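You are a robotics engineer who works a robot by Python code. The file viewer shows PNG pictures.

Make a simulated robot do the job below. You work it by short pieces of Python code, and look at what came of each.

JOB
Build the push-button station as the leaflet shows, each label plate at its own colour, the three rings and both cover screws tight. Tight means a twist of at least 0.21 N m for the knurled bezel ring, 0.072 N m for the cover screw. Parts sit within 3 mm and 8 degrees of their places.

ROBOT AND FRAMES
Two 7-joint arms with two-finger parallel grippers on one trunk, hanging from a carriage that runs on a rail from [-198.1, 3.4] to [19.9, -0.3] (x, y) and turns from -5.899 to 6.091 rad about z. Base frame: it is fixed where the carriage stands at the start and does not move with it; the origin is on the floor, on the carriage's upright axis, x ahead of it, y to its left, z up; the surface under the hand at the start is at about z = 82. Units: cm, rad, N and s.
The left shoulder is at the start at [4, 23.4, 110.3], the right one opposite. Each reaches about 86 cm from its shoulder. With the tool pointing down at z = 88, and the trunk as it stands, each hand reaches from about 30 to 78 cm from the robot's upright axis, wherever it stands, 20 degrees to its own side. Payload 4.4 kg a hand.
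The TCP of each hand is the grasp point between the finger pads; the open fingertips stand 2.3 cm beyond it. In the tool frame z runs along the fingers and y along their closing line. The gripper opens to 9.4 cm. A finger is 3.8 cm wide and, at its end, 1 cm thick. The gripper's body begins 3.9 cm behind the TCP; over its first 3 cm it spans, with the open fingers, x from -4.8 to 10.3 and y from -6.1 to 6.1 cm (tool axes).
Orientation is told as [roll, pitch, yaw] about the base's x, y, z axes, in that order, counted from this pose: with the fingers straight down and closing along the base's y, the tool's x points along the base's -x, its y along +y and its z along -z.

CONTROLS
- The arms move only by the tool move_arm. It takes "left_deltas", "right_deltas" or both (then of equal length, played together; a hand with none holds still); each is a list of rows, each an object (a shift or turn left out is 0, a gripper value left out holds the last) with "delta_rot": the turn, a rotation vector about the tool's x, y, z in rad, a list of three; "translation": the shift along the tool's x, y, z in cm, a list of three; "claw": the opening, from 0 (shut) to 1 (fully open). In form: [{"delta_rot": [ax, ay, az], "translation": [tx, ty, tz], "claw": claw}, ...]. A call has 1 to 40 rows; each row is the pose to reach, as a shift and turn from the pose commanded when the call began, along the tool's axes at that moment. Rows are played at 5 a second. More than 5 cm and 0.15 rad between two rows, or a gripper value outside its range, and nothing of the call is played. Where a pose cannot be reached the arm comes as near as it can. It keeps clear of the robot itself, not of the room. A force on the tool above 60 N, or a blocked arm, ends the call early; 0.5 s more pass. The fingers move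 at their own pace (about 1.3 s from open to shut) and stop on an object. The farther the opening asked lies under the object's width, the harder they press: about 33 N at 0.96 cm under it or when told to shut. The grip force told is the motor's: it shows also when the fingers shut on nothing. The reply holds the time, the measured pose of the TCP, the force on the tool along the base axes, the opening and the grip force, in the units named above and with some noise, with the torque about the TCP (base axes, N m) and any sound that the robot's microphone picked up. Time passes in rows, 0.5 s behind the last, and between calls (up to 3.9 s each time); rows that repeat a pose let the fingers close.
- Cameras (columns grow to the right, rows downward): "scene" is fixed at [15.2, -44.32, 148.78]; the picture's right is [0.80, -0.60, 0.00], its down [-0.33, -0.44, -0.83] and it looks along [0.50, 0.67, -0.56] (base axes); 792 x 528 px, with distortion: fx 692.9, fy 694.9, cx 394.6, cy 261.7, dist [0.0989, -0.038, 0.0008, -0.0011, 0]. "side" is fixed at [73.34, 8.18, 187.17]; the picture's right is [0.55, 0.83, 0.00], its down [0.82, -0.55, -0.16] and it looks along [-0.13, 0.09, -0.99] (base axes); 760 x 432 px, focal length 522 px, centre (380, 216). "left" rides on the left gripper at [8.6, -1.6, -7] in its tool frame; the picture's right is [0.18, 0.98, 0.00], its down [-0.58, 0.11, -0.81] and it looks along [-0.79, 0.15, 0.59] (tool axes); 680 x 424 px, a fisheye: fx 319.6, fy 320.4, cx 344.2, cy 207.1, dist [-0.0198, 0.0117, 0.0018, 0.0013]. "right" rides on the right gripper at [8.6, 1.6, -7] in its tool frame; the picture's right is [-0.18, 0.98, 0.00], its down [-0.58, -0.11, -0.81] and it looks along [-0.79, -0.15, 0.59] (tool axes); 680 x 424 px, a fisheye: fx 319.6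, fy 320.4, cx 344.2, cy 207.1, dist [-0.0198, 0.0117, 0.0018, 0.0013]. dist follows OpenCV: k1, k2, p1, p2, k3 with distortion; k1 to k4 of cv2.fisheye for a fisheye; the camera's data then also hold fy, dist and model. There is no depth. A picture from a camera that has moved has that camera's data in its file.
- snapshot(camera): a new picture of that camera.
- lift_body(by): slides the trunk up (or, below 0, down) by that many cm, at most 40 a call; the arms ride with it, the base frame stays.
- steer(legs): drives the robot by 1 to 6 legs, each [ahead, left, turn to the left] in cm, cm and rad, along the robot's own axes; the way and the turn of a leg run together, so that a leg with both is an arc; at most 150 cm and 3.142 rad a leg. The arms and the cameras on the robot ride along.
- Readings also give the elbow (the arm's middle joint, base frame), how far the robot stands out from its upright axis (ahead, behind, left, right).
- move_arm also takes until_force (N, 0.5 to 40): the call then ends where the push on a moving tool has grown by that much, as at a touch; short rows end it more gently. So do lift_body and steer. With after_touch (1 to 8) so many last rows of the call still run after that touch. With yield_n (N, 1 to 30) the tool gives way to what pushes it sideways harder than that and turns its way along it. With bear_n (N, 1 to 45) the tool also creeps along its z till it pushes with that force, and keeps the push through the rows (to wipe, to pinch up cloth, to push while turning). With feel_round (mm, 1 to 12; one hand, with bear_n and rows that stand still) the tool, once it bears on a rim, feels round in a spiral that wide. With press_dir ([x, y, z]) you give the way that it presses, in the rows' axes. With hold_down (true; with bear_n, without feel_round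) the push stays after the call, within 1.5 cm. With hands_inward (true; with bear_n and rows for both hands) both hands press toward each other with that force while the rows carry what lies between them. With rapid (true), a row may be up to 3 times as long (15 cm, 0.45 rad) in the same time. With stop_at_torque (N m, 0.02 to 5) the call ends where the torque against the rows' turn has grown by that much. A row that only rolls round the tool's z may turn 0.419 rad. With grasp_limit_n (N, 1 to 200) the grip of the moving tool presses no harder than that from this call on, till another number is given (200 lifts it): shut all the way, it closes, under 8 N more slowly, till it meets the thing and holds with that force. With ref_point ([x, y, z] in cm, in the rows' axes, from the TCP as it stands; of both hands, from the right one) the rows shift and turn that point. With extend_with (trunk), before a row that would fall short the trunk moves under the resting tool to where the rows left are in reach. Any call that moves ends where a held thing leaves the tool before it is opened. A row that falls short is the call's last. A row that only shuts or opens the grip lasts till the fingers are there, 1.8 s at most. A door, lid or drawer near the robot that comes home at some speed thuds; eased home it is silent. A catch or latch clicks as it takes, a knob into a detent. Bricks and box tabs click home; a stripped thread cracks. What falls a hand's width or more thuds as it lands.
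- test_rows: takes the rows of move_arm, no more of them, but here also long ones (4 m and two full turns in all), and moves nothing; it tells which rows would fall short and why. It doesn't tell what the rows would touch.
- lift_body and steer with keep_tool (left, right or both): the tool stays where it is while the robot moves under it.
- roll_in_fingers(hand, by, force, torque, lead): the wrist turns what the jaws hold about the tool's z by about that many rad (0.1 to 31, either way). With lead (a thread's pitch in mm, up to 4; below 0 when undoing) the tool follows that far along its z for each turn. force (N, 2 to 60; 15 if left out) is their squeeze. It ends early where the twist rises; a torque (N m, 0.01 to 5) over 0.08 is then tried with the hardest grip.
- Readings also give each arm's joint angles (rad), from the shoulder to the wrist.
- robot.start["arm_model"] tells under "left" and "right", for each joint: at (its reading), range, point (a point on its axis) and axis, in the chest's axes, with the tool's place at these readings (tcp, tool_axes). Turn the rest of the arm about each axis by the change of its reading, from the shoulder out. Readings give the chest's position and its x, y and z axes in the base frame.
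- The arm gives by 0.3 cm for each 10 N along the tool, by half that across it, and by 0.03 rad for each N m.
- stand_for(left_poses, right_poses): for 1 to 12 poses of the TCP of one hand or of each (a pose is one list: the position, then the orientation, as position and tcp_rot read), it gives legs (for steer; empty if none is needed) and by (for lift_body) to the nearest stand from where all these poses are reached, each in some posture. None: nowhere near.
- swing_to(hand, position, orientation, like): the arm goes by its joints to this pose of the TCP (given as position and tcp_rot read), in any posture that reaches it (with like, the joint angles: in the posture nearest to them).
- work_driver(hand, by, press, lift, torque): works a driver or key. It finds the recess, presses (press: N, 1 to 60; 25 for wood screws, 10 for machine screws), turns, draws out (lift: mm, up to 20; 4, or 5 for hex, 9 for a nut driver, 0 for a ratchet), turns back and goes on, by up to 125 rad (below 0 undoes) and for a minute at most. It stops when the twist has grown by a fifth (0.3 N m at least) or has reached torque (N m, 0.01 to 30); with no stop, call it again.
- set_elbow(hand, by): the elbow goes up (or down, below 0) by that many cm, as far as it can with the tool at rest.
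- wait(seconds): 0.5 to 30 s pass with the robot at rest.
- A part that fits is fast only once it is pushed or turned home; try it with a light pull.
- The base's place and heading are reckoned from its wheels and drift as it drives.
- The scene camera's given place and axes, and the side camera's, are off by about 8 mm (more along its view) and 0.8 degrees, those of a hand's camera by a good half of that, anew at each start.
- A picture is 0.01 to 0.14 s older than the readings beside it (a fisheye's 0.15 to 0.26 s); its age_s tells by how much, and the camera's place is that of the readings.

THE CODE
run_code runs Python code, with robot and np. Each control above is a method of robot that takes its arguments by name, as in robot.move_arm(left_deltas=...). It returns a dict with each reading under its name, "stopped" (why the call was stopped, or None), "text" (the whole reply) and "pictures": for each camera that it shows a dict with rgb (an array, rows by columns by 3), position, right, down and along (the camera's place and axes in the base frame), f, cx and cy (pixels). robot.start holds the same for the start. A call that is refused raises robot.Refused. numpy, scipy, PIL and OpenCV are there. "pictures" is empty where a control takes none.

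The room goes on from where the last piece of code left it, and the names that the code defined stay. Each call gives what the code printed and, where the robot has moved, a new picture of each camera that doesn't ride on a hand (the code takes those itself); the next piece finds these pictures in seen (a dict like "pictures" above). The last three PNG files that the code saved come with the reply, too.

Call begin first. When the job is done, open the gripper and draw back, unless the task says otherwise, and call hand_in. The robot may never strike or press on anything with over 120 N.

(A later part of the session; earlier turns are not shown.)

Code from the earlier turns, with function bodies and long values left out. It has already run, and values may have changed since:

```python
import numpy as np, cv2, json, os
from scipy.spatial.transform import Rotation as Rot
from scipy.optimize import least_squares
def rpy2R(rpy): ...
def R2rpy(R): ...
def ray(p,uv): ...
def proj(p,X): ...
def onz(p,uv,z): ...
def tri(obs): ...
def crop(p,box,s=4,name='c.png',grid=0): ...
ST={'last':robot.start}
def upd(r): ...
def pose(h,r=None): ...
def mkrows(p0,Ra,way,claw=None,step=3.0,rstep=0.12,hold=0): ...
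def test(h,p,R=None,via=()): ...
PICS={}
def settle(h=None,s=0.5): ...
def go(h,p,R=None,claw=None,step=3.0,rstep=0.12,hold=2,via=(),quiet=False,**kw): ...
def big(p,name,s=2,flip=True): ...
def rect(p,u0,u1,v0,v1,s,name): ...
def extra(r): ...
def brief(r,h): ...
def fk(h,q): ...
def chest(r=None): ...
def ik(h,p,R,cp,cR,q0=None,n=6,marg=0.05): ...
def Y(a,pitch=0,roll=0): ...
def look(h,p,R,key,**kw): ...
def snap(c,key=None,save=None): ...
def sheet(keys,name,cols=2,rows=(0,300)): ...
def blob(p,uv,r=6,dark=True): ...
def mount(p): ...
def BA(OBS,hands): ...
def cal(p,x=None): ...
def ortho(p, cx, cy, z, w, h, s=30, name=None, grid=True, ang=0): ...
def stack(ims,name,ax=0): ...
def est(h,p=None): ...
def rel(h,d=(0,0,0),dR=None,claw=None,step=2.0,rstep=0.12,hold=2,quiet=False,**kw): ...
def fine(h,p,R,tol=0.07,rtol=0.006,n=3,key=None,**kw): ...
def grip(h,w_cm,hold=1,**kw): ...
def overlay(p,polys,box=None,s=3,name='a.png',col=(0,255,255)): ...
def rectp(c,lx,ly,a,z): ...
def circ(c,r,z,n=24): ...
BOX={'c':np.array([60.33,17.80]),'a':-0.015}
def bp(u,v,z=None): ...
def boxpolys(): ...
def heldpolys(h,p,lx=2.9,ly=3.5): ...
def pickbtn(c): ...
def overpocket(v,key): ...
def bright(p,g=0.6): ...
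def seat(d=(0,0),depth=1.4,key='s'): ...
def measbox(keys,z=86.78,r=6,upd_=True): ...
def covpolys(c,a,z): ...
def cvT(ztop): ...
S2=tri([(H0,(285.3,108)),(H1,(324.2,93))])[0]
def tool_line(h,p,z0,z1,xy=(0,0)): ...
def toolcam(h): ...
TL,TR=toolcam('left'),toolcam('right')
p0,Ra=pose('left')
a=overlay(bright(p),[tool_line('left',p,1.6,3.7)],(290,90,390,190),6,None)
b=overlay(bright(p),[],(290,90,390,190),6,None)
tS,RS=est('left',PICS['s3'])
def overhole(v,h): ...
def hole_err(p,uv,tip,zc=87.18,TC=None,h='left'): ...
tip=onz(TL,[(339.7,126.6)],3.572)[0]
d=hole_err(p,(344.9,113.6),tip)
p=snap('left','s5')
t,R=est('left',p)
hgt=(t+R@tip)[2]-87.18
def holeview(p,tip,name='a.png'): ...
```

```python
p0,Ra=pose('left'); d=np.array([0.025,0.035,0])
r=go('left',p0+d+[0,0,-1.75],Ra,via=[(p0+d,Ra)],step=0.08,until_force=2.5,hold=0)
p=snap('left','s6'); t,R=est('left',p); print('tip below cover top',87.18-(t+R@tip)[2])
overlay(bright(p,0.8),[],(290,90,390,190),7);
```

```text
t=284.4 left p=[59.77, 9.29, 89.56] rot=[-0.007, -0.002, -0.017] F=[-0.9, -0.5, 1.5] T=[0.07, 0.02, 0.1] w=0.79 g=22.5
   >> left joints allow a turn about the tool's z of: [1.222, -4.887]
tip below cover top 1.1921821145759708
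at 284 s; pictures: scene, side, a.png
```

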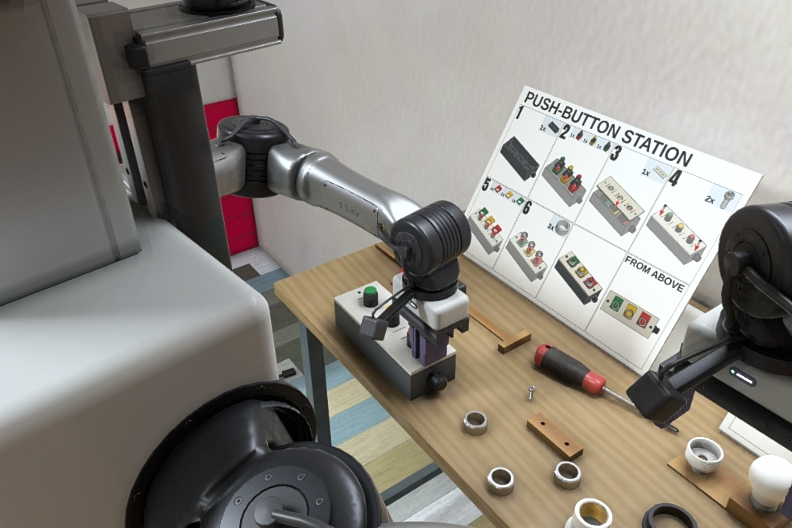

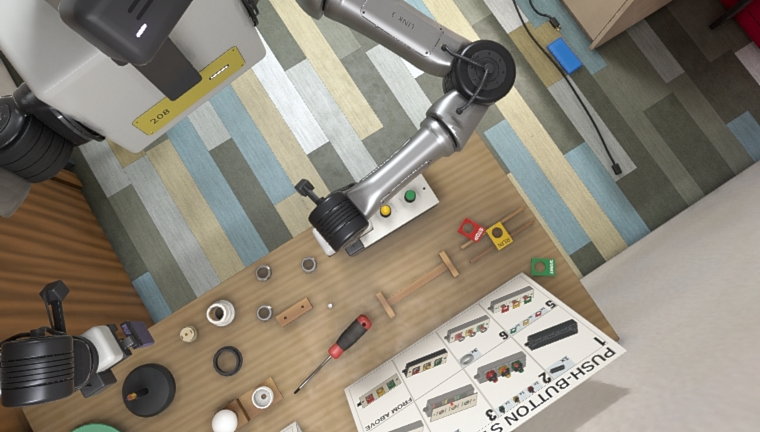

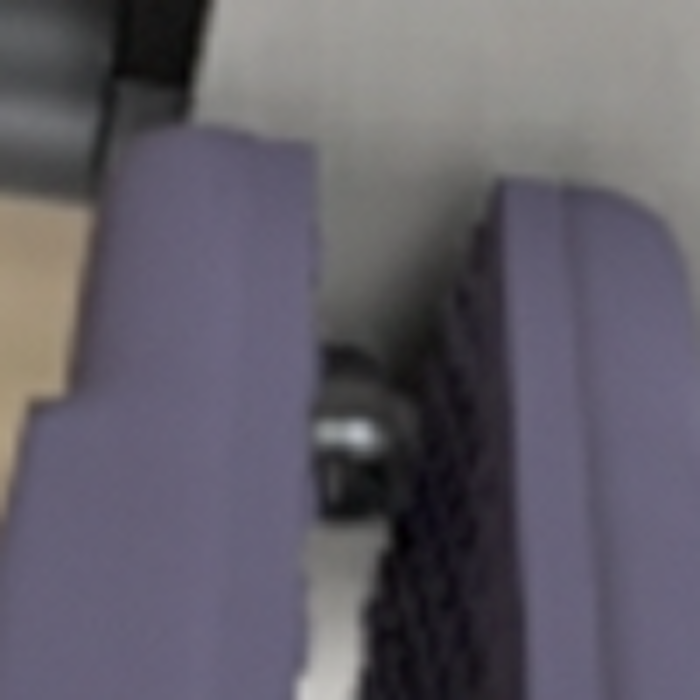

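```python
grip('left',1.25)
rel('left',(0,0,1.0),step=0.25,hold=0,quiet=True)
rel('left',(0,0,5),step=1.0,quiet=True)
look('left',[59,17.5,97],Y(0.15,0.15),'G1',claw=1.0)
look('left',[60,16.5,97],Y(-0.1,0.2),'G2')
look('left',bp(3,-8.9,93),Y(0.0,-0.3),'G3')
overlay(PICS['G2'],covpolys(BOX['c'],BOX['a'],87.18),(120,0,580,220),3,'a.png');
uv=proj(cal(PICS['G3']),bp(0,-8.9,87.15))[0].round().astype(int); print(uv)
crop(PICS['G3'],(uv[0]-40,max(0,uv[1]-30),uv[0]+40,max(0,uv[1]-30)+60),10,'b.png',10);
```

```text
t=285.2 left p=[59.78, 9.27, 89.58] rot=[-0.005, -0.002, -0.017] F=[-0.5, -0.8, 3.6] T=[0.04, -0.01, 0.04] w=1.27 g=0.0 mF=[-0.85, -0.42, 2.89]
   >> left joints allow a turn about the tool's z of: [1.222, -4.887]
[368  20]
at 293 s; pictures: scene, side, a.png, b.png
```

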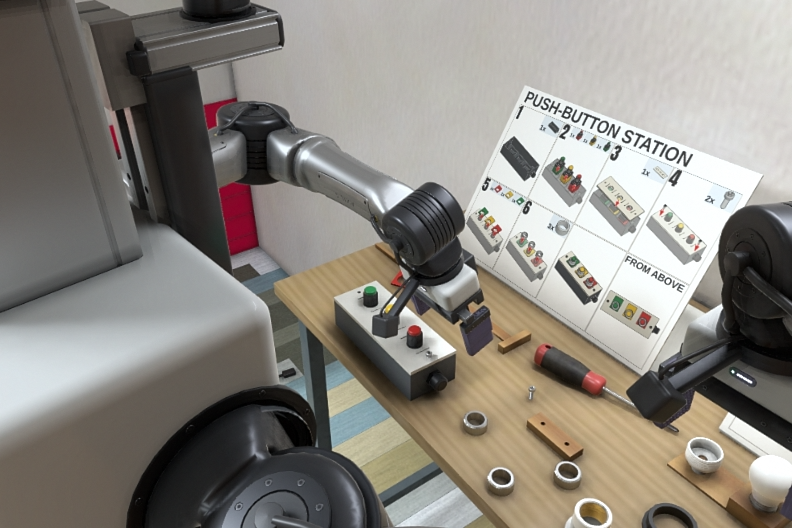

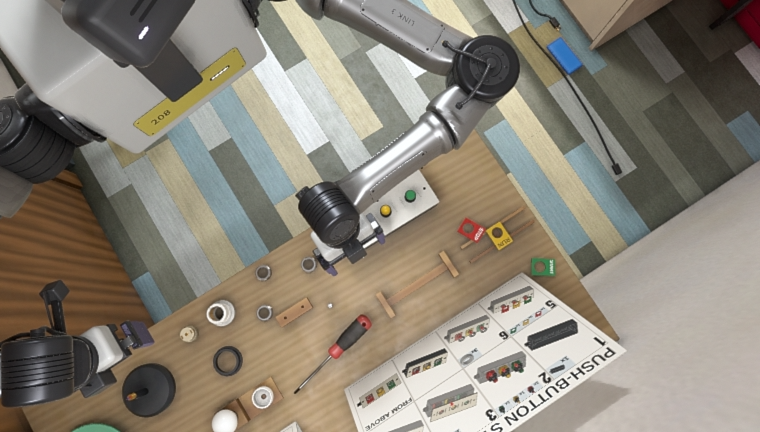

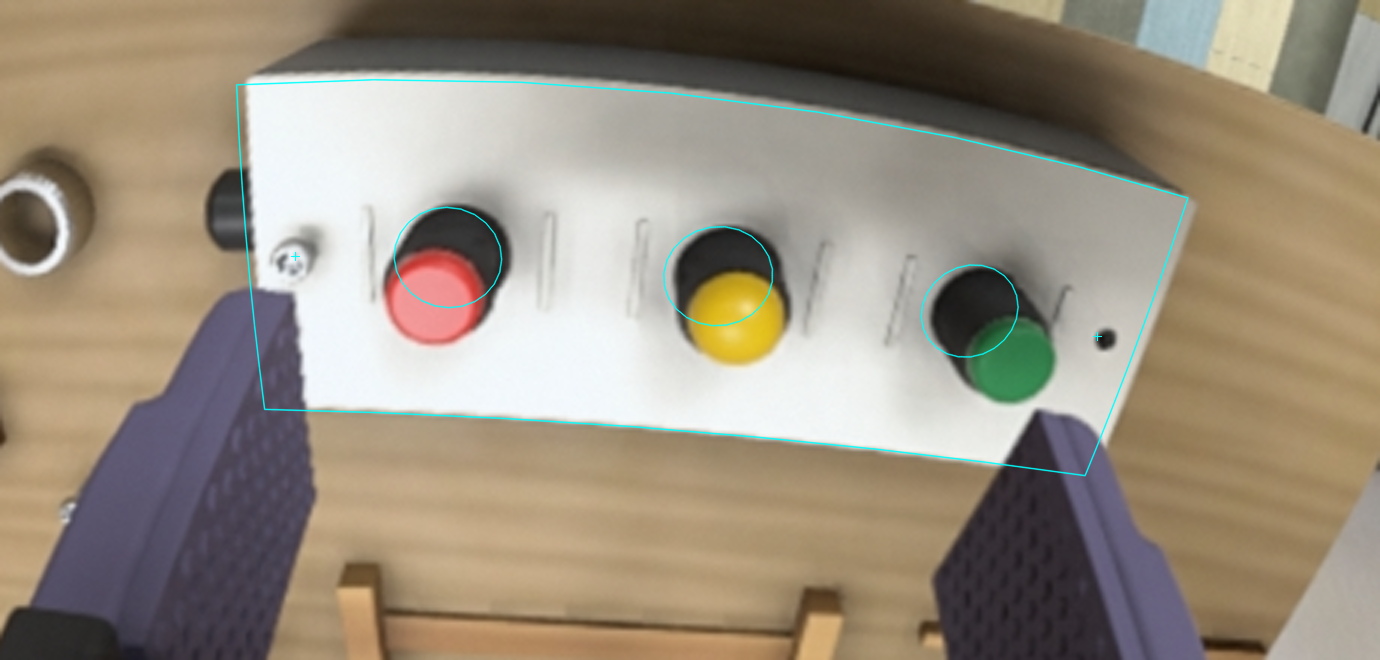

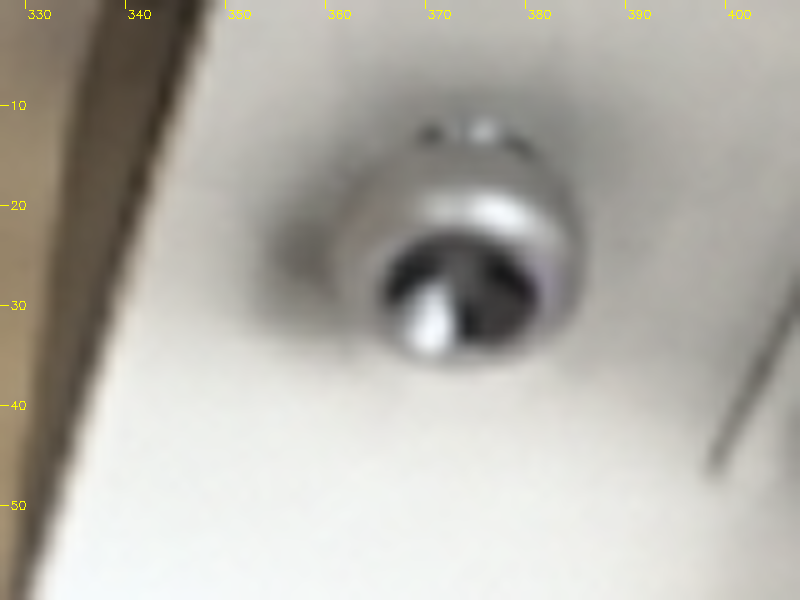

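```python
from scipy.ndimage import map_coordinates, gaussian_filter1d
def fitcover(keys,z=87.18,rng=0.6,upd_=True,verbose=True):
    out=[]
    for k in keys:
        p=PICS[k]; q=cal(p); g=p['rgb'].astype(float).min(2)
        c,a=BOX['c'].copy(),BOX['a']
        for it,rg in enumerate((rng,0.25)):
            ex,ey=np.array([np.cos(a),np.sin(a)]),np.array([-np.sin(a),np.cos(a)])
            E=[]
            for s in(1,-1):
                E+=[(c+s*3.8*ex+v*ey,s*ex,0,s) for v in np.linspace(-9.5,9.5,39)]+[(c+s*10*ey+u*ex,s*ey,1,s) for u in np.linspace(-3.4,3.4,18)]
            pts=[]; ts=np.arange(-rg-.15,rg+.15,0.01)
            for X,n,ax,s in E:
                uv=proj(q,np.c_[X+ts[:,None]*n,np.full(len(ts),z)])
                if uv.min()<2 or uv[:,0].max()>g.shape[1]-3 or uv[:,1].max()>235: continue
                pr=map_coordinates(g,[uv[:,1],uv[:,0]],order=1); d=-gaussian_filter1d(pr,4,order=1); d[:15]=0; d[-15:]=0
                i=d.argmax()
                if pr[i-15]>130 and pr[i-15]-pr[min(i+15,len(pr)-1)]>35: pts.append((X+ts[i]*n,ax,s))
            def f(x):
                ex,ey=np.array([np.cos(x[2]),np.sin(x[2])]),np.array([-np.sin(x[2]),np.cos(x[2])])
                return np.array([s*((X-x[:2])@(ex if ax==0 else ey))-(3.8 if ax==0 else 10)-x[3+ax] for X,ax,s in pts]+[x[3]*.3,x[4]*.3])
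            sol=least_squares(f,np.r_[c,a,0,0],loss='cauchy',f_scale=0.04); c,a=sol.x[:2],sol.x[2]
        if verbose: print(k,sol.x,len(pts),np.median(np.abs(sol.fun)).round(3))
        out.append(sol.x[:3])
    m=np.mean(out,0)
    if upd_: BOX['c']=m[:2]; BOX['a']=m[2]
    return m
fitcover(['G1','G2'])
Rs=Y(BOX['a'])
S2[1]+=0.05
go('left',[S2[0],S2[1],92],Rs,claw=0.24,via=[([64,6,96],Y(0))],quiet=True)
go('left',[S2[0],S2[1],87.3],Rs,step=1.2,quiet=True)
p=fine('left',[S2[0],S2[1],87.0],Rs,n=2,tol=0.1,rtol=0.006,key='s0')
overlay(bright(p),[tool_line('left',p,2.3,4.95)],(290,80,390,180),7);
```

```text
G1 [60.061 18.179 -0.032  0.075  0.038] 94 0.008
G2 [60.202 18.208 -0.032  0.054  0.047] 97 0.01
fine 2 err [ 0.104 -0.113  0.017] [-0.002  0.     0.007]
at 299 s; pictures: scene, side, a.png
```

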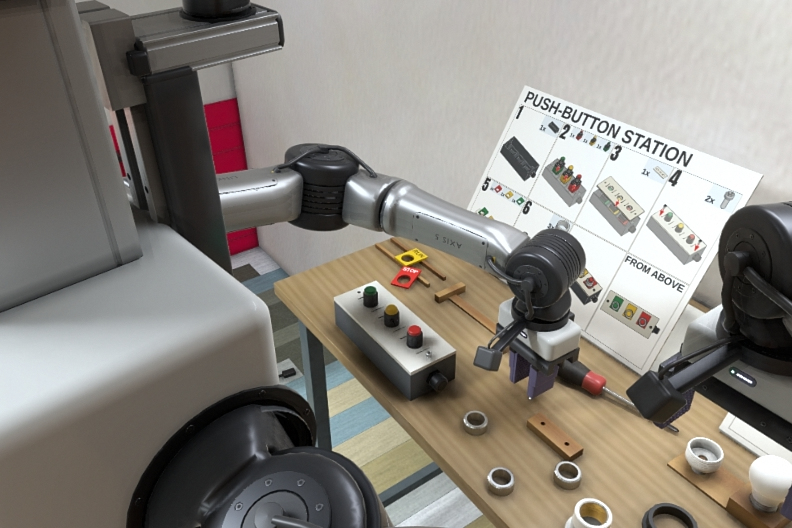

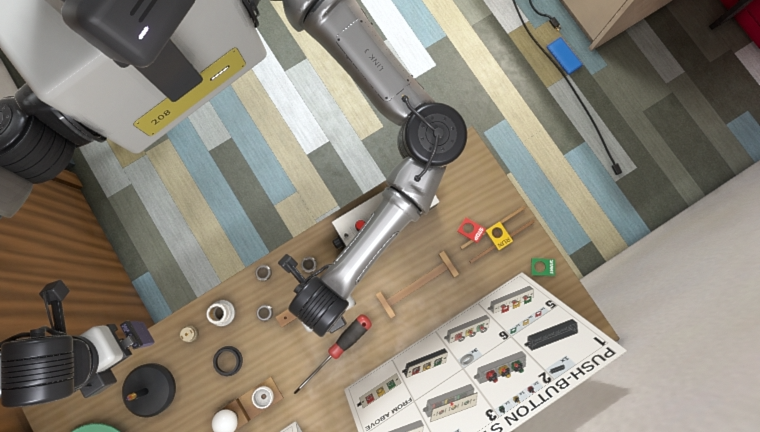

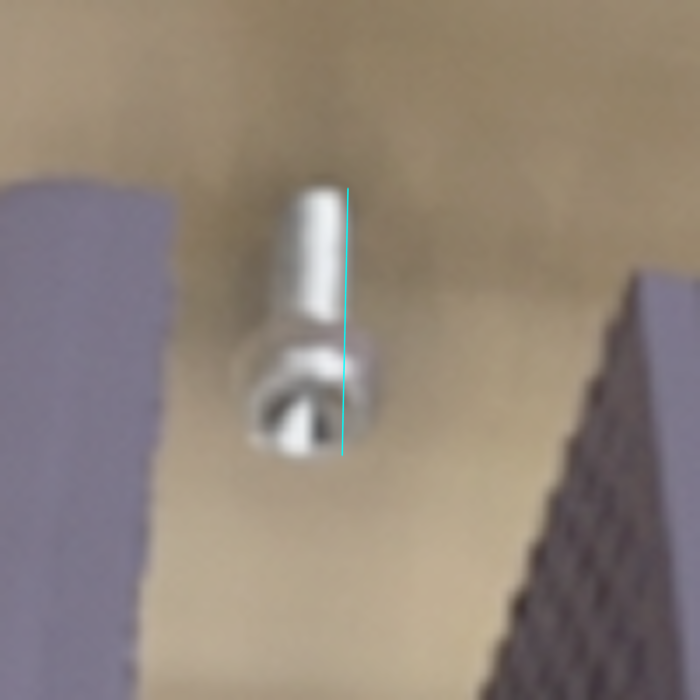

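```python
p0,Ra=pose('left'); t,R=est('left',p)
go('left',p0+[0.08,-0.22,85.7-t[2]],Ra,via=[(p0+[0.08,-0.22,0],Ra)],step=0.3,hold=3,until_force=3)
p=snap('left','s2'); print(est('left',p)[0])
overlay(bright(p),[tool_line('left',p,1.6,3.7)],(290,90,390,190),6);
```

```text
t=301.1 left p=[69.25, -0.82, 85.58] rot=[0.002, -0.001, -0.039] F=[0.4, -0.3, -0.3] T=[0.03, 0.02, -0.01] w=2.24 g=0.0 mF=[-0.05, 0.12, -0.14]
   >> left joints allow a turn about the tool's z of: [1.047, -5.236]
[69.254 -0.819 85.613]
at 301 s; pictures: scene, side, a.png
```

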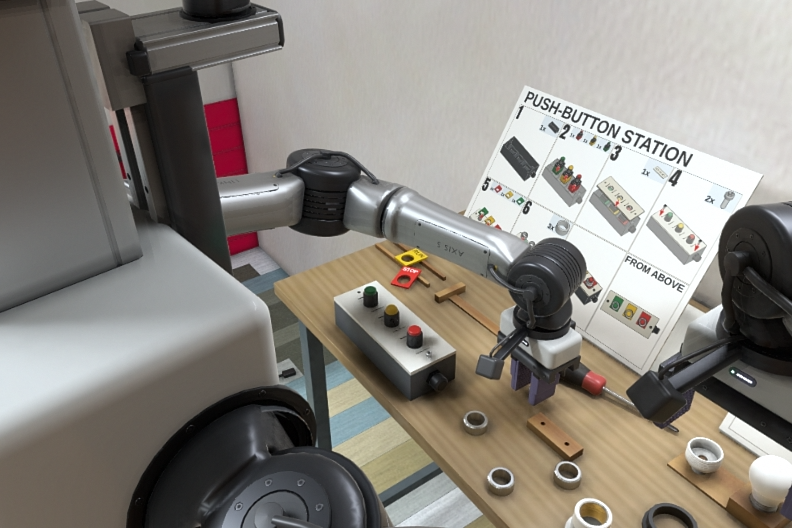

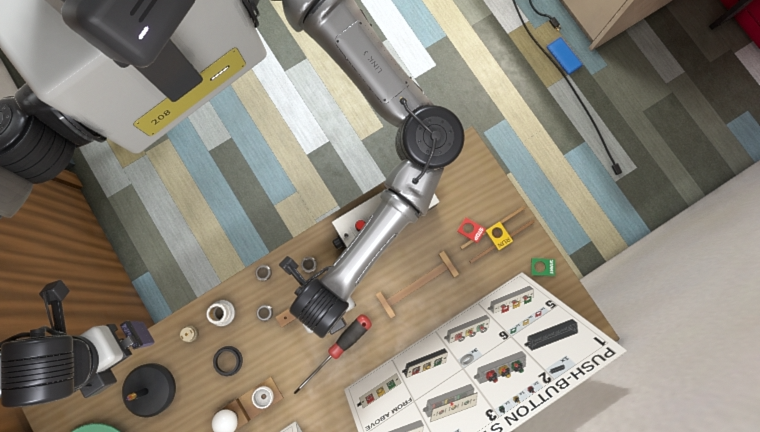

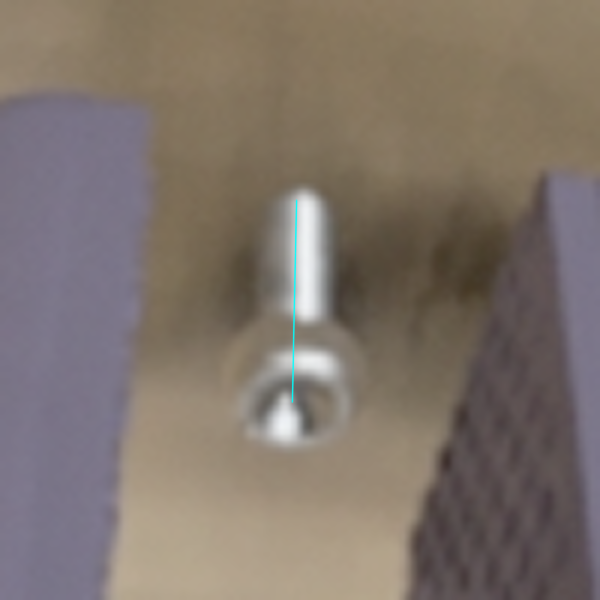

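```python
grip('left',0,grasp_limit_n=7,hold=3)
grip('left',0,grasp_limit_n=20,hold=1)
p=snap('left','s3'); tS,RS=est('left',p)
b=overlay(bright(p),[],(290,90,390,190),6,'b.png')
tip=onz(TL,[(339.8,125.1)],tS[2]-82.03)[0]; print('tip in tool',tip)
rel('left',(0,0,10),step=1.5,quiet=True,hold=0)
go('left',overhole(8.9,4.8),RS,step=2.5,quiet=True)
go('left',overhole(8.95,1.2),RS,step=1,until_force=3,quiet=True)
p=fine('left',overhole(8.95,1.0),RS,n=1,tol=0.1,rtol=0.008,key='s4')
holeview(p,tip)
```

```text
t=303.5 left p=[69.26, -0.82, 85.59] rot=[0.002, -0.001, -0.039] F=[0.0, 0.5, 1.0] T=[-0.03, -0.04, 0.0] w=0.81 g=18.1 mF=[-0.08, 0.2, -0.06]
   >> left joints allow a turn about the tool's z of: [1.047, -5.236]
t=304.0 left p=[69.26, -0.82, 85.59] rot=[0.002, -0.001, -0.039] F=[-0.3, 0.6, -1.0] T=[0.02, 0.0, 0.0] w=0.81 g=17.9 mF=[-0.12, 0.11, 0.04]
   >> left joints allow a turn about the tool's z of: [1.047, -5.236]
tip in tool [-0.03   0.049  3.593]
fine 1 err [ 0.062  0.063 -0.078] [-0.001 -0.001 -0.   ]
at 312 s; pictures: scene, side, b.png, a.png
```

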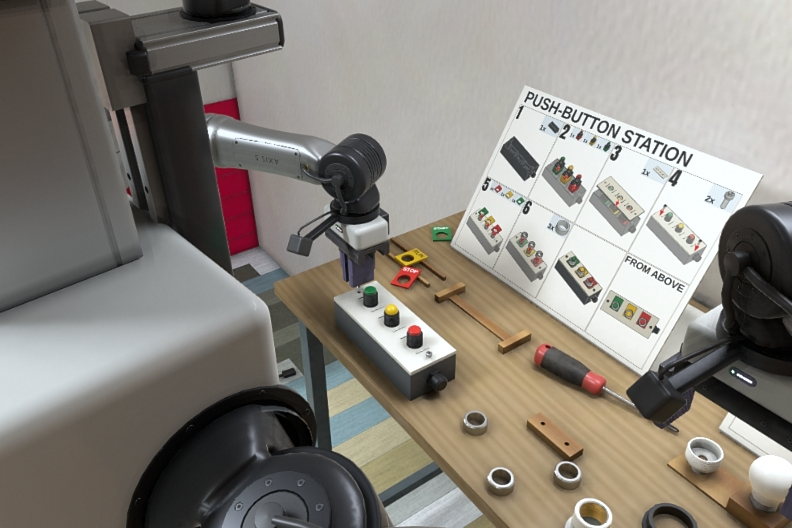

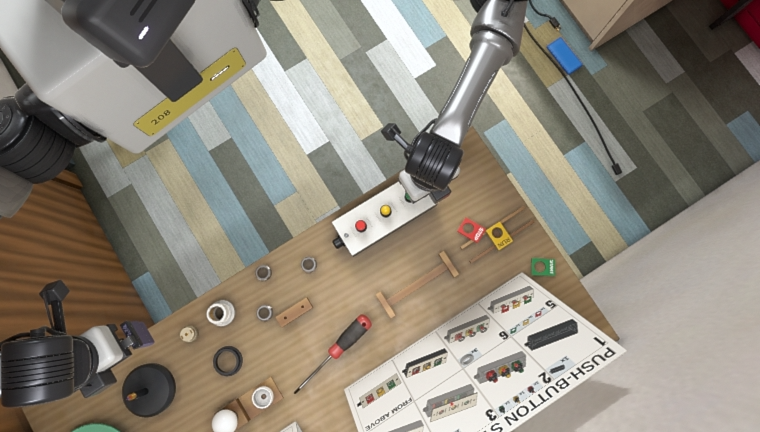

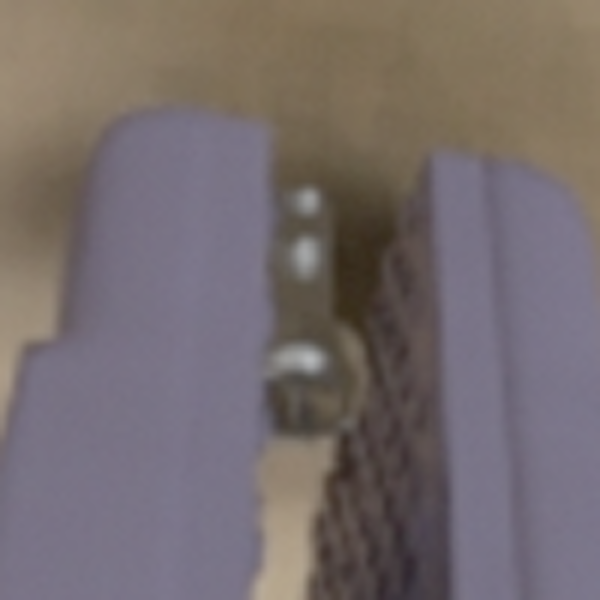

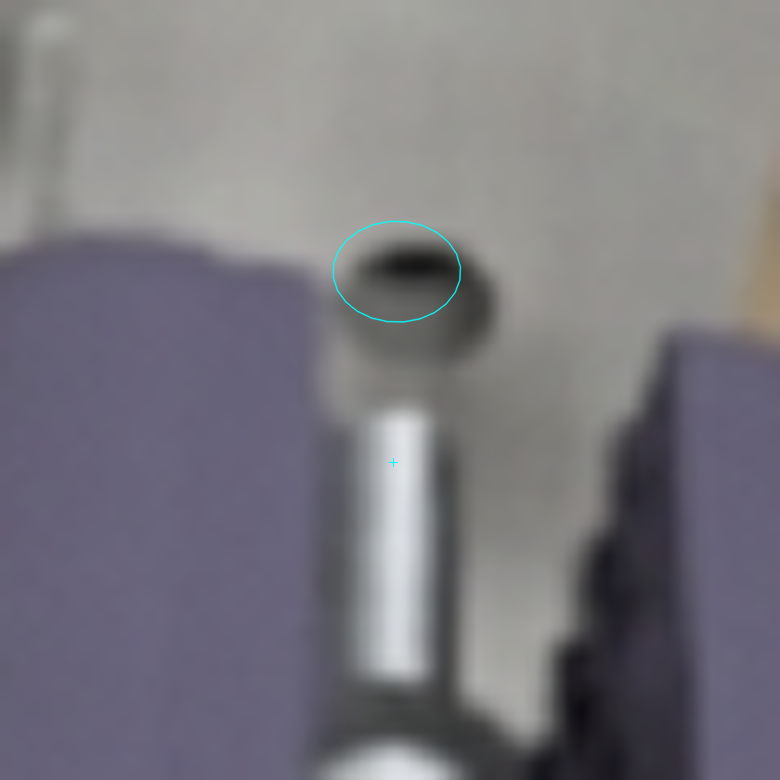

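```python
tip=onz(TL,[(339.7,124.6)],3.593)[0]
d=hole_err(p,(341.65,112.8),tip)
rel('left',(d[0],d[1],d[2]+0.55),step=0.3,hold=3,until_force=3)
p=snap('left','s5'); t,R=est('left',p); print((t+R@tip)[2]-87.18)
holeview(p,tip)
```

```text
hole [60.482 27.176 87.18 ] tip [60.33  27.073 88.258] diff [ 0.152  0.103 -1.078]
t=312.9 left p=[60.45, 26.98, 91.22] rot=[0.002, -0.001, -0.039] F=[0.3, 1.3, 0.3] T=[-0.02, 0.01, 0.0] w=0.81 g=17.3 mF=[0.44, 0.05, 0.32]
   >> left joints allow a turn about the tool's z of: [0.873, -5.061]
0.5204249882995242
at 313 s; pictures: scene, side, a.png
```

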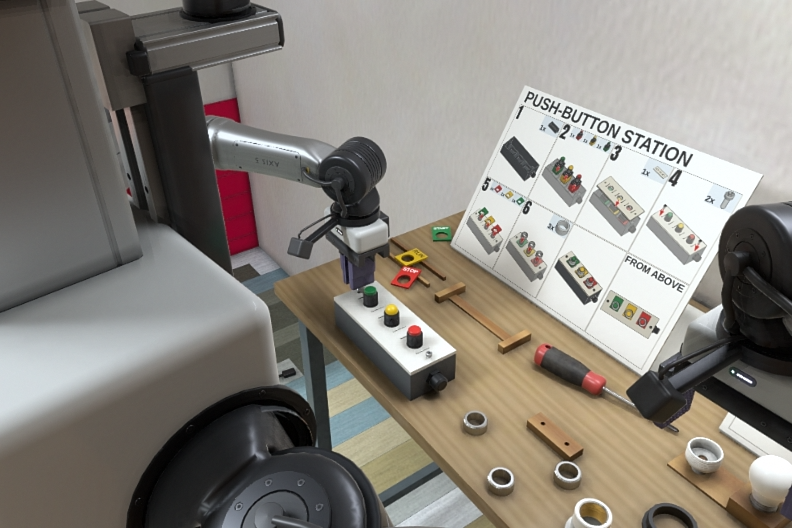

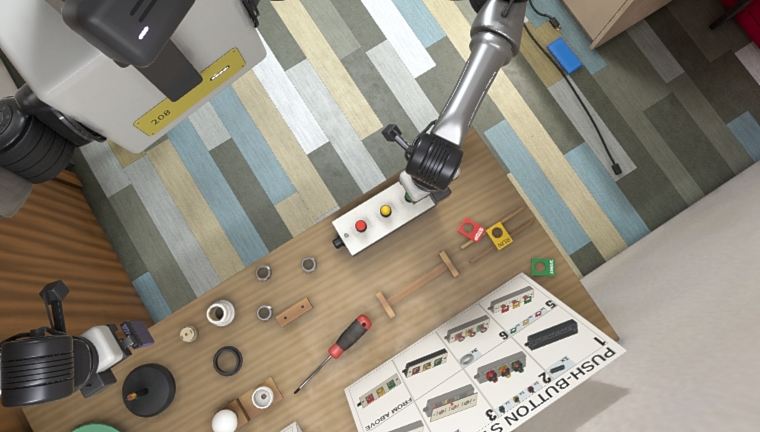

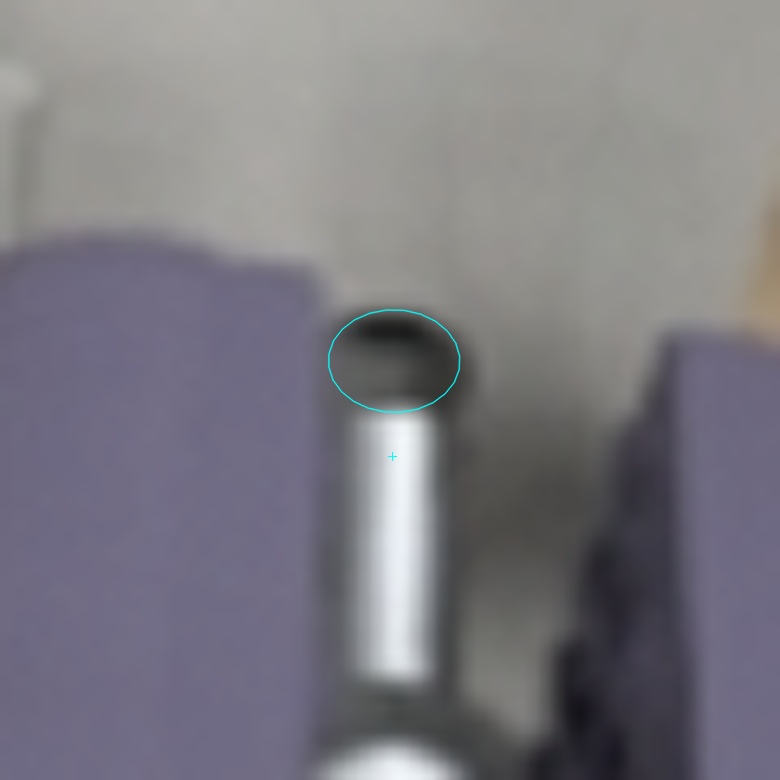

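```python
p0,Ra=pose('left'); d=np.array([0.02,0.01,0])
r=go('left',p0+d+[0,0,-1.6],Ra,via=[(p0+d,Ra)],step=0.08,until_force=2.5,hold=0)
p=snap('left','s6'); t,R=est('left',p); print('tip below cover top',87.18-(t+R@tip)[2])
overlay(bright(p,0.8),[],(290,90,390,190),7);
```

```text
t=317.4 left p=[60.53, 27.0, 89.68] rot=[0.002, -0.001, -0.039] F=[-0.5, -0.8, -0.4] T=[0.03, -0.03, 0.0] w=0.81 g=18.4
   >> left joints allow a turn about the tool's z of: [0.873, -5.236]
tip below cover top 1.1284553516088494
at 317 s; pictures: scene, side, a.png
```

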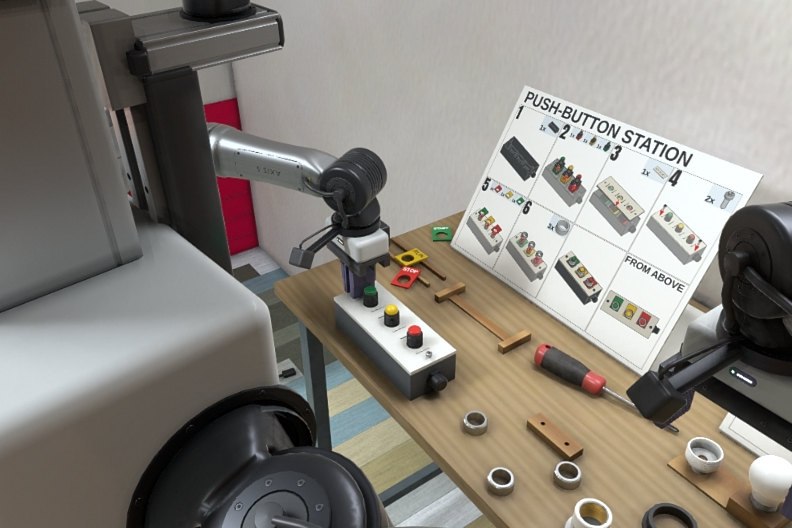

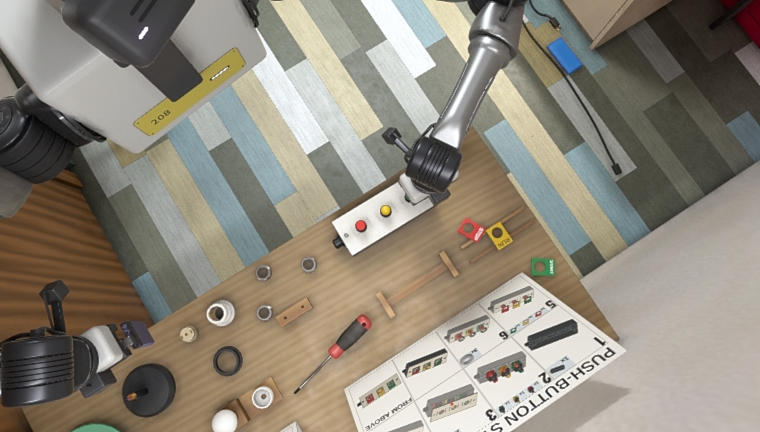

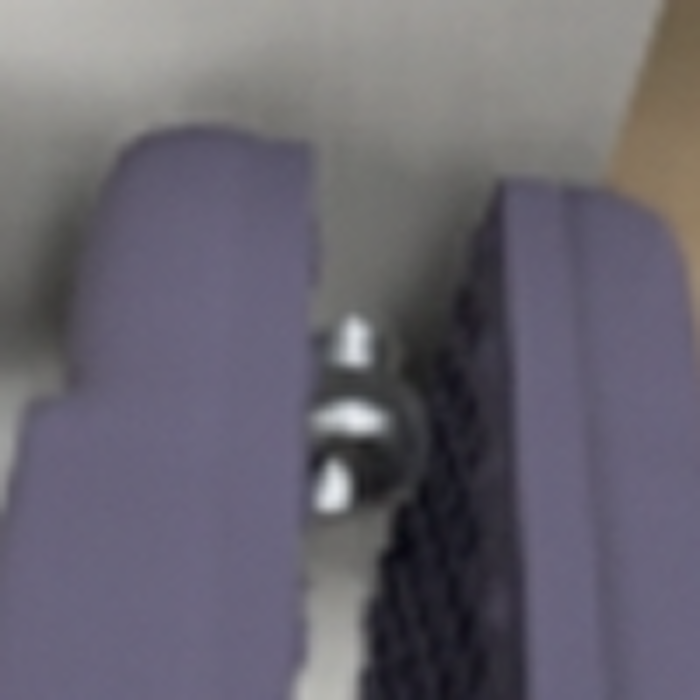

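```python
grip('left',1.25)
rel('left',(0,0,1.0),step=0.25,hold=0,quiet=True)
rel('left',(0,0,6),step=1.0,quiet=True)
go('left',[56,34,108],Y(0),claw=1.0,quiet=True)
tipD,e=tri([(cal(PICS['H2']),(194,95)),(cal(PICS['B0']),(90,135)),(cal(PICS['C6']),(585,111)),(cal(PICS['C8']),(230,149)),(cal(PICS['C2']),(16,113))]); print(tipD,e)
stack([ortho(PICS[k],77,-5,83.5,26,10,40) for k in('H2','C6','C0')],'a.png')
```

```text
t=318.4 left p=[60.53, 26.99, 89.64] rot=[0.002, -0.001, -0.039] F=[0.8, 0.5, -0.5] T=[-0.02, 0.03, -0.01] w=1.21 g=0.1 mF=[-0.1, 0.13, -0.41]
   >> left joints allow a turn about the tool's z of: [0.873, -5.236]
[ 79.368 -15.831  82.66 ] [array([ 0.6, -1.4]), array([-0.8, -0.1]), array([ 0.1, -0.4]), array([-0.7,  0.4]), array([0.9, 0.3])]
at 323 s; pictures: scene, side, a.png
```

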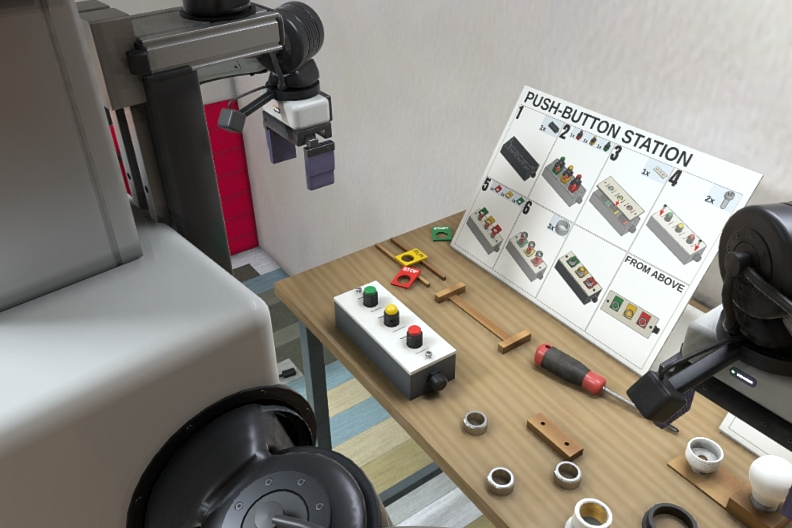

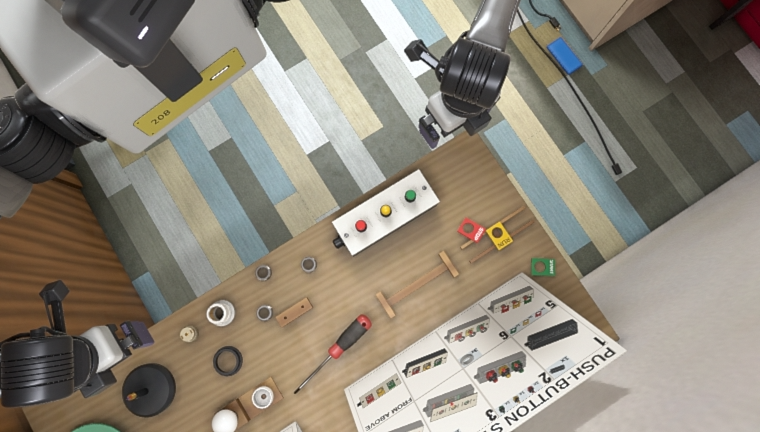

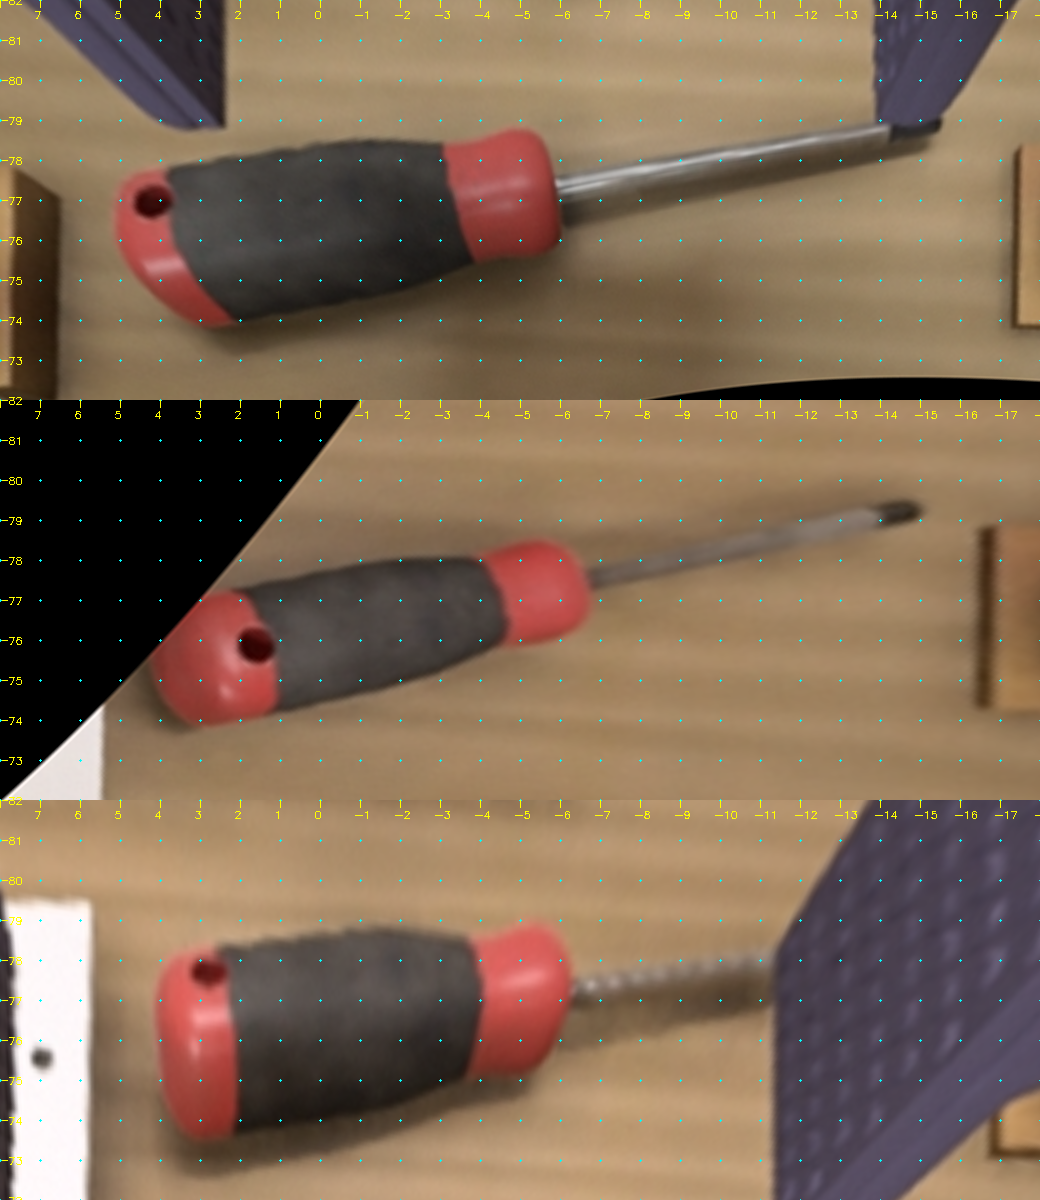

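```python
cp,cR=chest(); print(cp)
Gd=np.array([77.0,-3.85,84.65]); psi=1.768
Rd=Y(psi)
print('pick',ik('right',Gd,Rd,cp,cR,q0=[1.8,0.5,-1.3,1.3,-1.4,1.4,2.5]))
for hp,hy in(([58,2,108],0.7),([60,5,104],0.6),([56,6,106],0.9)):
    Rh=Y(hy,-np.pi/2)
    print(hp,'giver',ik('right',hp,Rh,cp,cR,q0=ST['last']['right_joint angles']))
    ax=np.array(hp)+Rh@[0,0,1.3]
    for ly in(hy,hy+np.pi/2,hy-np.pi/2):
        print('  recv',round(ly,2),ik('left',ax+[0,0,5.3],Y(ly),cp,cR,q0=ST['last']['left_joint angles'],n=2))
for v in(-8.9,8.9): print(ik('left',bp(0,v,106.5),Y(1.5),cp,cR,q0=ST['last']['left_joint angles'],n=2))
```

```text
[ 18.53  -0.27 113.03]
pick (np.float64(0.07912332578182611), array([ 1.376,  0.417, -1.616,  1.441, -1.733,  1.422,  2.516]))
[58, 2, 108] giver (np.float64(4.536081082394191), array([ 0.408,  0.129, -0.515,  2.463, -2.812,  1.125, -2.952]))
  recv 0.7 (np.float64(0.002206723133488826), array([ 1.865,  0.29 , -1.424,  1.862, -1.231,  1.704, -0.928]))
  recv 2.27 (np.float64(0.02231566216840088), array([ 1.868,  0.291, -1.427,  1.863, -1.23 ,  1.7  ,  0.642]))
  recv -0.87 (np.float64(0.07799281060946633), array([ 1.858,  0.29 , -1.416,  1.864, -1.237,  1.709, -2.493]))
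[60, 5, 104] giver (np.float64(3.1777166280053906), array([ 2.417, -0.351, -2.516,  2.434, -2.812,  1.659, -0.15 ]))
  recv 0.6 (np.float64(0.0011384262739811961), array([ 1.695,  0.349, -1.354,  1.887, -1.375,  1.778, -1.072]))
  recv 2.17 (np.float64(0.0300845932603396), array([ 2.001,  0.361, -1.711,  1.888, -1.183,  1.466,  0.406]))
  recv -0.97 (np.float64(0.2672834826014771), array([ 1.765,  0.362, -1.435,  1.894, -1.336,  1.701, -2.645]))
[56, 6, 106] giver (np.float64(2.3602547954270077), array([ 0.378,  0.137, -0.646,  2.463, -2.812,  1.048, -2.952]))
  recv 0.9 (np.float64(0.0011681977936650915), array([ 1.787,  0.407, -1.372,  2.021, -1.265,  1.734, -0.685]))
  recv 2.47 (np.float64(0.004695980923911275), array([ 1.935,  0.423, -1.538,  2.02 , -1.193,  1.589,  0.834]))
  recv -0.67 (np.float64(0.010853898382157546), array([ 1.828,  0.414, -1.418,  2.021, -1.246,  1.693, -2.269]))
(np.float64(4.980286187692512e-07), array([ 1.86 ,  0.472, -1.618,  2.001, -1.301,  1.542, -0.224]))
(np.float64(0.032383043821653676), array([ 1.598,  0.9  , -1.31 ,  2.059, -1.42 ,  1.811, -0.564]))
at 323 s; pictures: none, as the robot has not moved
```

```python
q0=[1.5,0.6,-1.4,1.8,-1.0,0.5,-2.0]
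for hp,hy,pt in(([62,10,104],1.3,-1.57),([64,10,104],1.57,-1.57),([66,12,104],1.0,-1.57),([62,8,104],1.57,-1.0),([62,6,102],1.57,-0.8),([64,8,104],1.0,-1.0),([64,8,104],0.6,-1.0)):
    Rh=Y(hy,pt)
    e,q=ik('right',hp,Rh,cp,cR,q0=q0,n=4)
    print(hp,hy,pt,round(e,2),q)
```

```text
[62, 10, 104] 1.3 -1.57 0.24 [ 0.744  0.424 -0.915  2.17  -2.362  0.56  -2.948]
[64, 10, 104] 1.57 -1.57 0.0 [ 1.407  0.598 -1.638  1.99  -2.378 -0.109 -2.526]
[66, 12, 104] 1.0 -1.57 0.01 [ 0.612  0.194 -0.787  2.12  -2.81   0.785 -2.819]
[62, 8, 104] 1.57 -1.0 0.63 [ 1.994  0.499 -2.08   2.102 -1.569  0.137 -2.952]
[62, 6, 102] 1.57 -0.8 1.17 [ 1.965  0.517 -2.028  2.118 -1.571  0.385 -2.952]
[64, 8, 104] 1.0 -1.0 1.32 [ 1.437  0.531 -1.413  2.172 -2.278  0.984 -2.272]
[64, 8, 104] 0.6 -1.0 0.0 [ 1.91   0.343 -1.913  2.239 -2.534  1.17  -1.377]
at 323 s; pictures: none, as the robot has not moved
```

```python
def handover_poses(hp,tilt,zaz):
    Rg=Rot.from_euler('z',zaz).as_matrix()@Rot.from_euler('x',tilt).as_matrix()@Y(np.pi/2)
    u=Rg@np.array([np.cos(0.055),0,np.sin(0.055)])   # toward the tip
    xr=-Rg[:,1]*np.sign(Rg[0,1])*1.0
    xr=xr if xr[0]<0 else -xr
    Rr=np.stack([xr,np.cross(u,xr),u],1)
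    return Rg,Rr,np.array(hp)+Rg@[0,0,1.3]-5.3*u
for hp,tilt,zaz in(([62,4,102],0.6,0.0),([62,4,102],0.8,0.2),([64,6,102],0.8,0.0),([62,2,102],0.5,0.2),([62,4,102],0.8,-0.2)):
    Rg,Rr,pr=handover_poses(hp,tilt,zaz)
    print(hp,tilt,zaz,ik('right',hp,Rg,cp,cR,q0=[1.376,0.417,-1.616,1.441,-1.733,1.422,2.516],n=1),ik('left',pr,Rr,cp,cR,q0=ST['last']['left_joint angles'],n=1))
go('right',[62,-10,102],Y(0),claw=0.62)
p0,Ra=pose('right')
way=[([62,-10,102],Y(a)) for a in(-1.1,-2.2,-3.3,psi-2*np.pi)]
rows=mkrows(p0,Ra,way,None,3,0.14,2); print(len(rows))
print(robot.test_rows(right_deltas=rows)['text'])
```

```text
[62, 4, 102] 0.6 0.0 (np.float64(0.3430675026480659), array([ 0.81 ,  0.126, -0.547,  2.068, -2.018,  1.957,  2.952])) (np.float64(0.18511308389976364), array([ 1.312,  0.744, -1.217,  2.041, -1.255,  0.982, -2.074]))
[62, 4, 102] 0.8 0.2 (np.float64(5.081713646945684e-07), array([ 1.698,  0.631, -1.717,  2.03 , -1.199,  0.706,  2.704])) (np.float64(0.10951474709076801), array([ 1.428,  0.708, -1.267,  2.134, -1.501,  1.094, -1.64 ]))
[64, 6, 102] 0.8 0.0 (np.float64(8.296957181942607e-06), array([ 0.847,  0.238, -0.641,  2.015, -1.926,  1.617,  2.944])) (np.float64(0.015225225841330361), array([ 1.412,  0.703, -1.241,  1.968, -1.295,  1.174, -2.025]))
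[62, 2, 102] 0.5 0.2 (np.float64(7.331547427342432e-06), array([ 1.378,  0.553, -1.244,  2.026, -1.511,  1.356,  2.914])) (np.float64(0.6725916584724408), array([ 1.271,  0.76 , -1.236,  2.152, -1.489,  0.789, -1.781]))
[62, 4, 102] 0.8 -0.2 (np.float64(0.021984661242030735), array([ 0.632, -0.019, -0.381,  2.178, -2.263,  1.957,  2.952])) (np.float64(0.044474399030135364), array([ 1.432,  0.64 , -1.268,  1.927, -1.193,  1.222, -2.198]))
t=324.9 right p=[62.46, -10.05, 101.99] rot=[0.002, -0.001, -0.001] F=[-1.1, -0.7, 1.0] T=[0.0, 0.01, 0.03] w=5.78 g=0.1 mF=[0.31, 0.84, 0.22]
   >> right joints allow a turn about the tool's z of: [4.712, -1.222]
35
right hand would fall short: row 23, 24, 25, 26, 27, 28, 29, 30, 31, 32, 33, 34, 35 (row 23: joint 7 at its end (1 is at the shoulder); short by 0.1 cm and 1.693 rad; another posture of the arm reaches the last pose; with extend_with the robot looks for a place from which the rows are in reach)
at 325 s; pictures: scene, side
```

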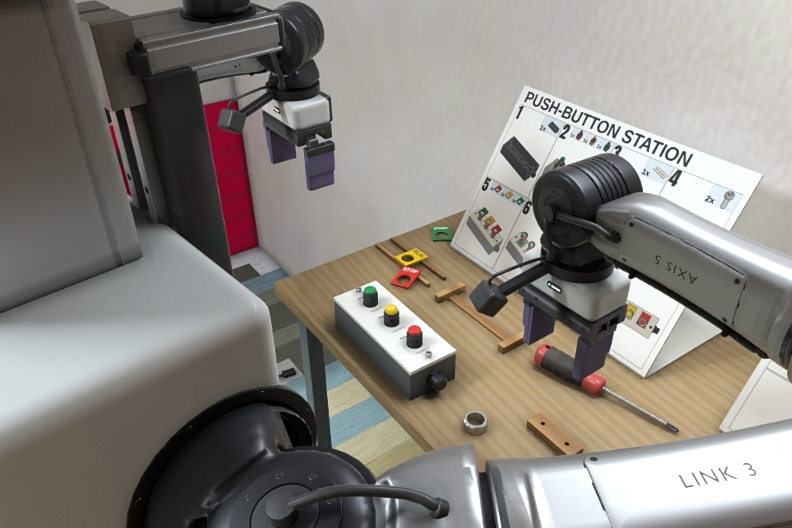

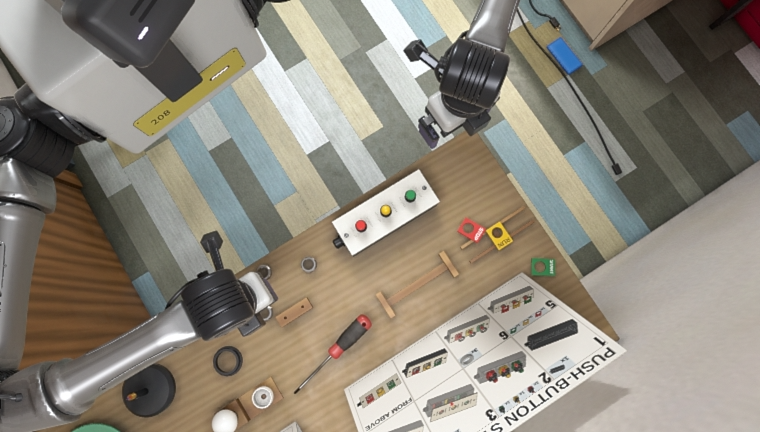

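```python
go('right',[64,-8,102],Y(-2.2),rstep=0.14,quiet=True,hold=0)
go('right',[68,-6,101],Y(-4.0),rstep=0.14,hold=1)
go('right',[Gd[0],Gd[1],96],Y(psi),quiet=True)
go('right',[Gd[0],Gd[1],90],Y(psi))
p=snap('right','dr0'); print(est('right',p)[0], ST['last']['right_joint angles'])
axis=[[75.4,4.0,83.72],[79.37,-15.83,82.66]]
overlay(p,[axis,tool_line('right',p,2.3,6.7),circ(Gd,0.3,83.35)],(180,0,520,260),3.5);
```

```text
t=331.5 right p=[67.99, -6.01, 101.0] rot=[0.002, 0.007, 2.285] F=[-0.9, -0.2, -0.7] T=[0.01, -0.01, 0.02] w=5.78 g=0.1
   >> right joints allow a turn about the tool's z of: [1.047, -5.236]
t=334.0 right p=[77.01, -3.42, 90.07] rot=[-0.004, -0.005, 1.765] F=[-0.5, -0.7, -0.1] T=[-0.02, -0.03, 0.02] w=5.78 g=0.0 mF=[0.27, 0.42, -0.49]
   >> right joints allow a turn about the tool's z of: [0.524, -5.411]
[77.005 -3.503 90.088] [1.677, 0.386, -1.932, 1.477, -1.436, 1.255, 2.531]
at 334 s; pictures: scene, side, a.png
```

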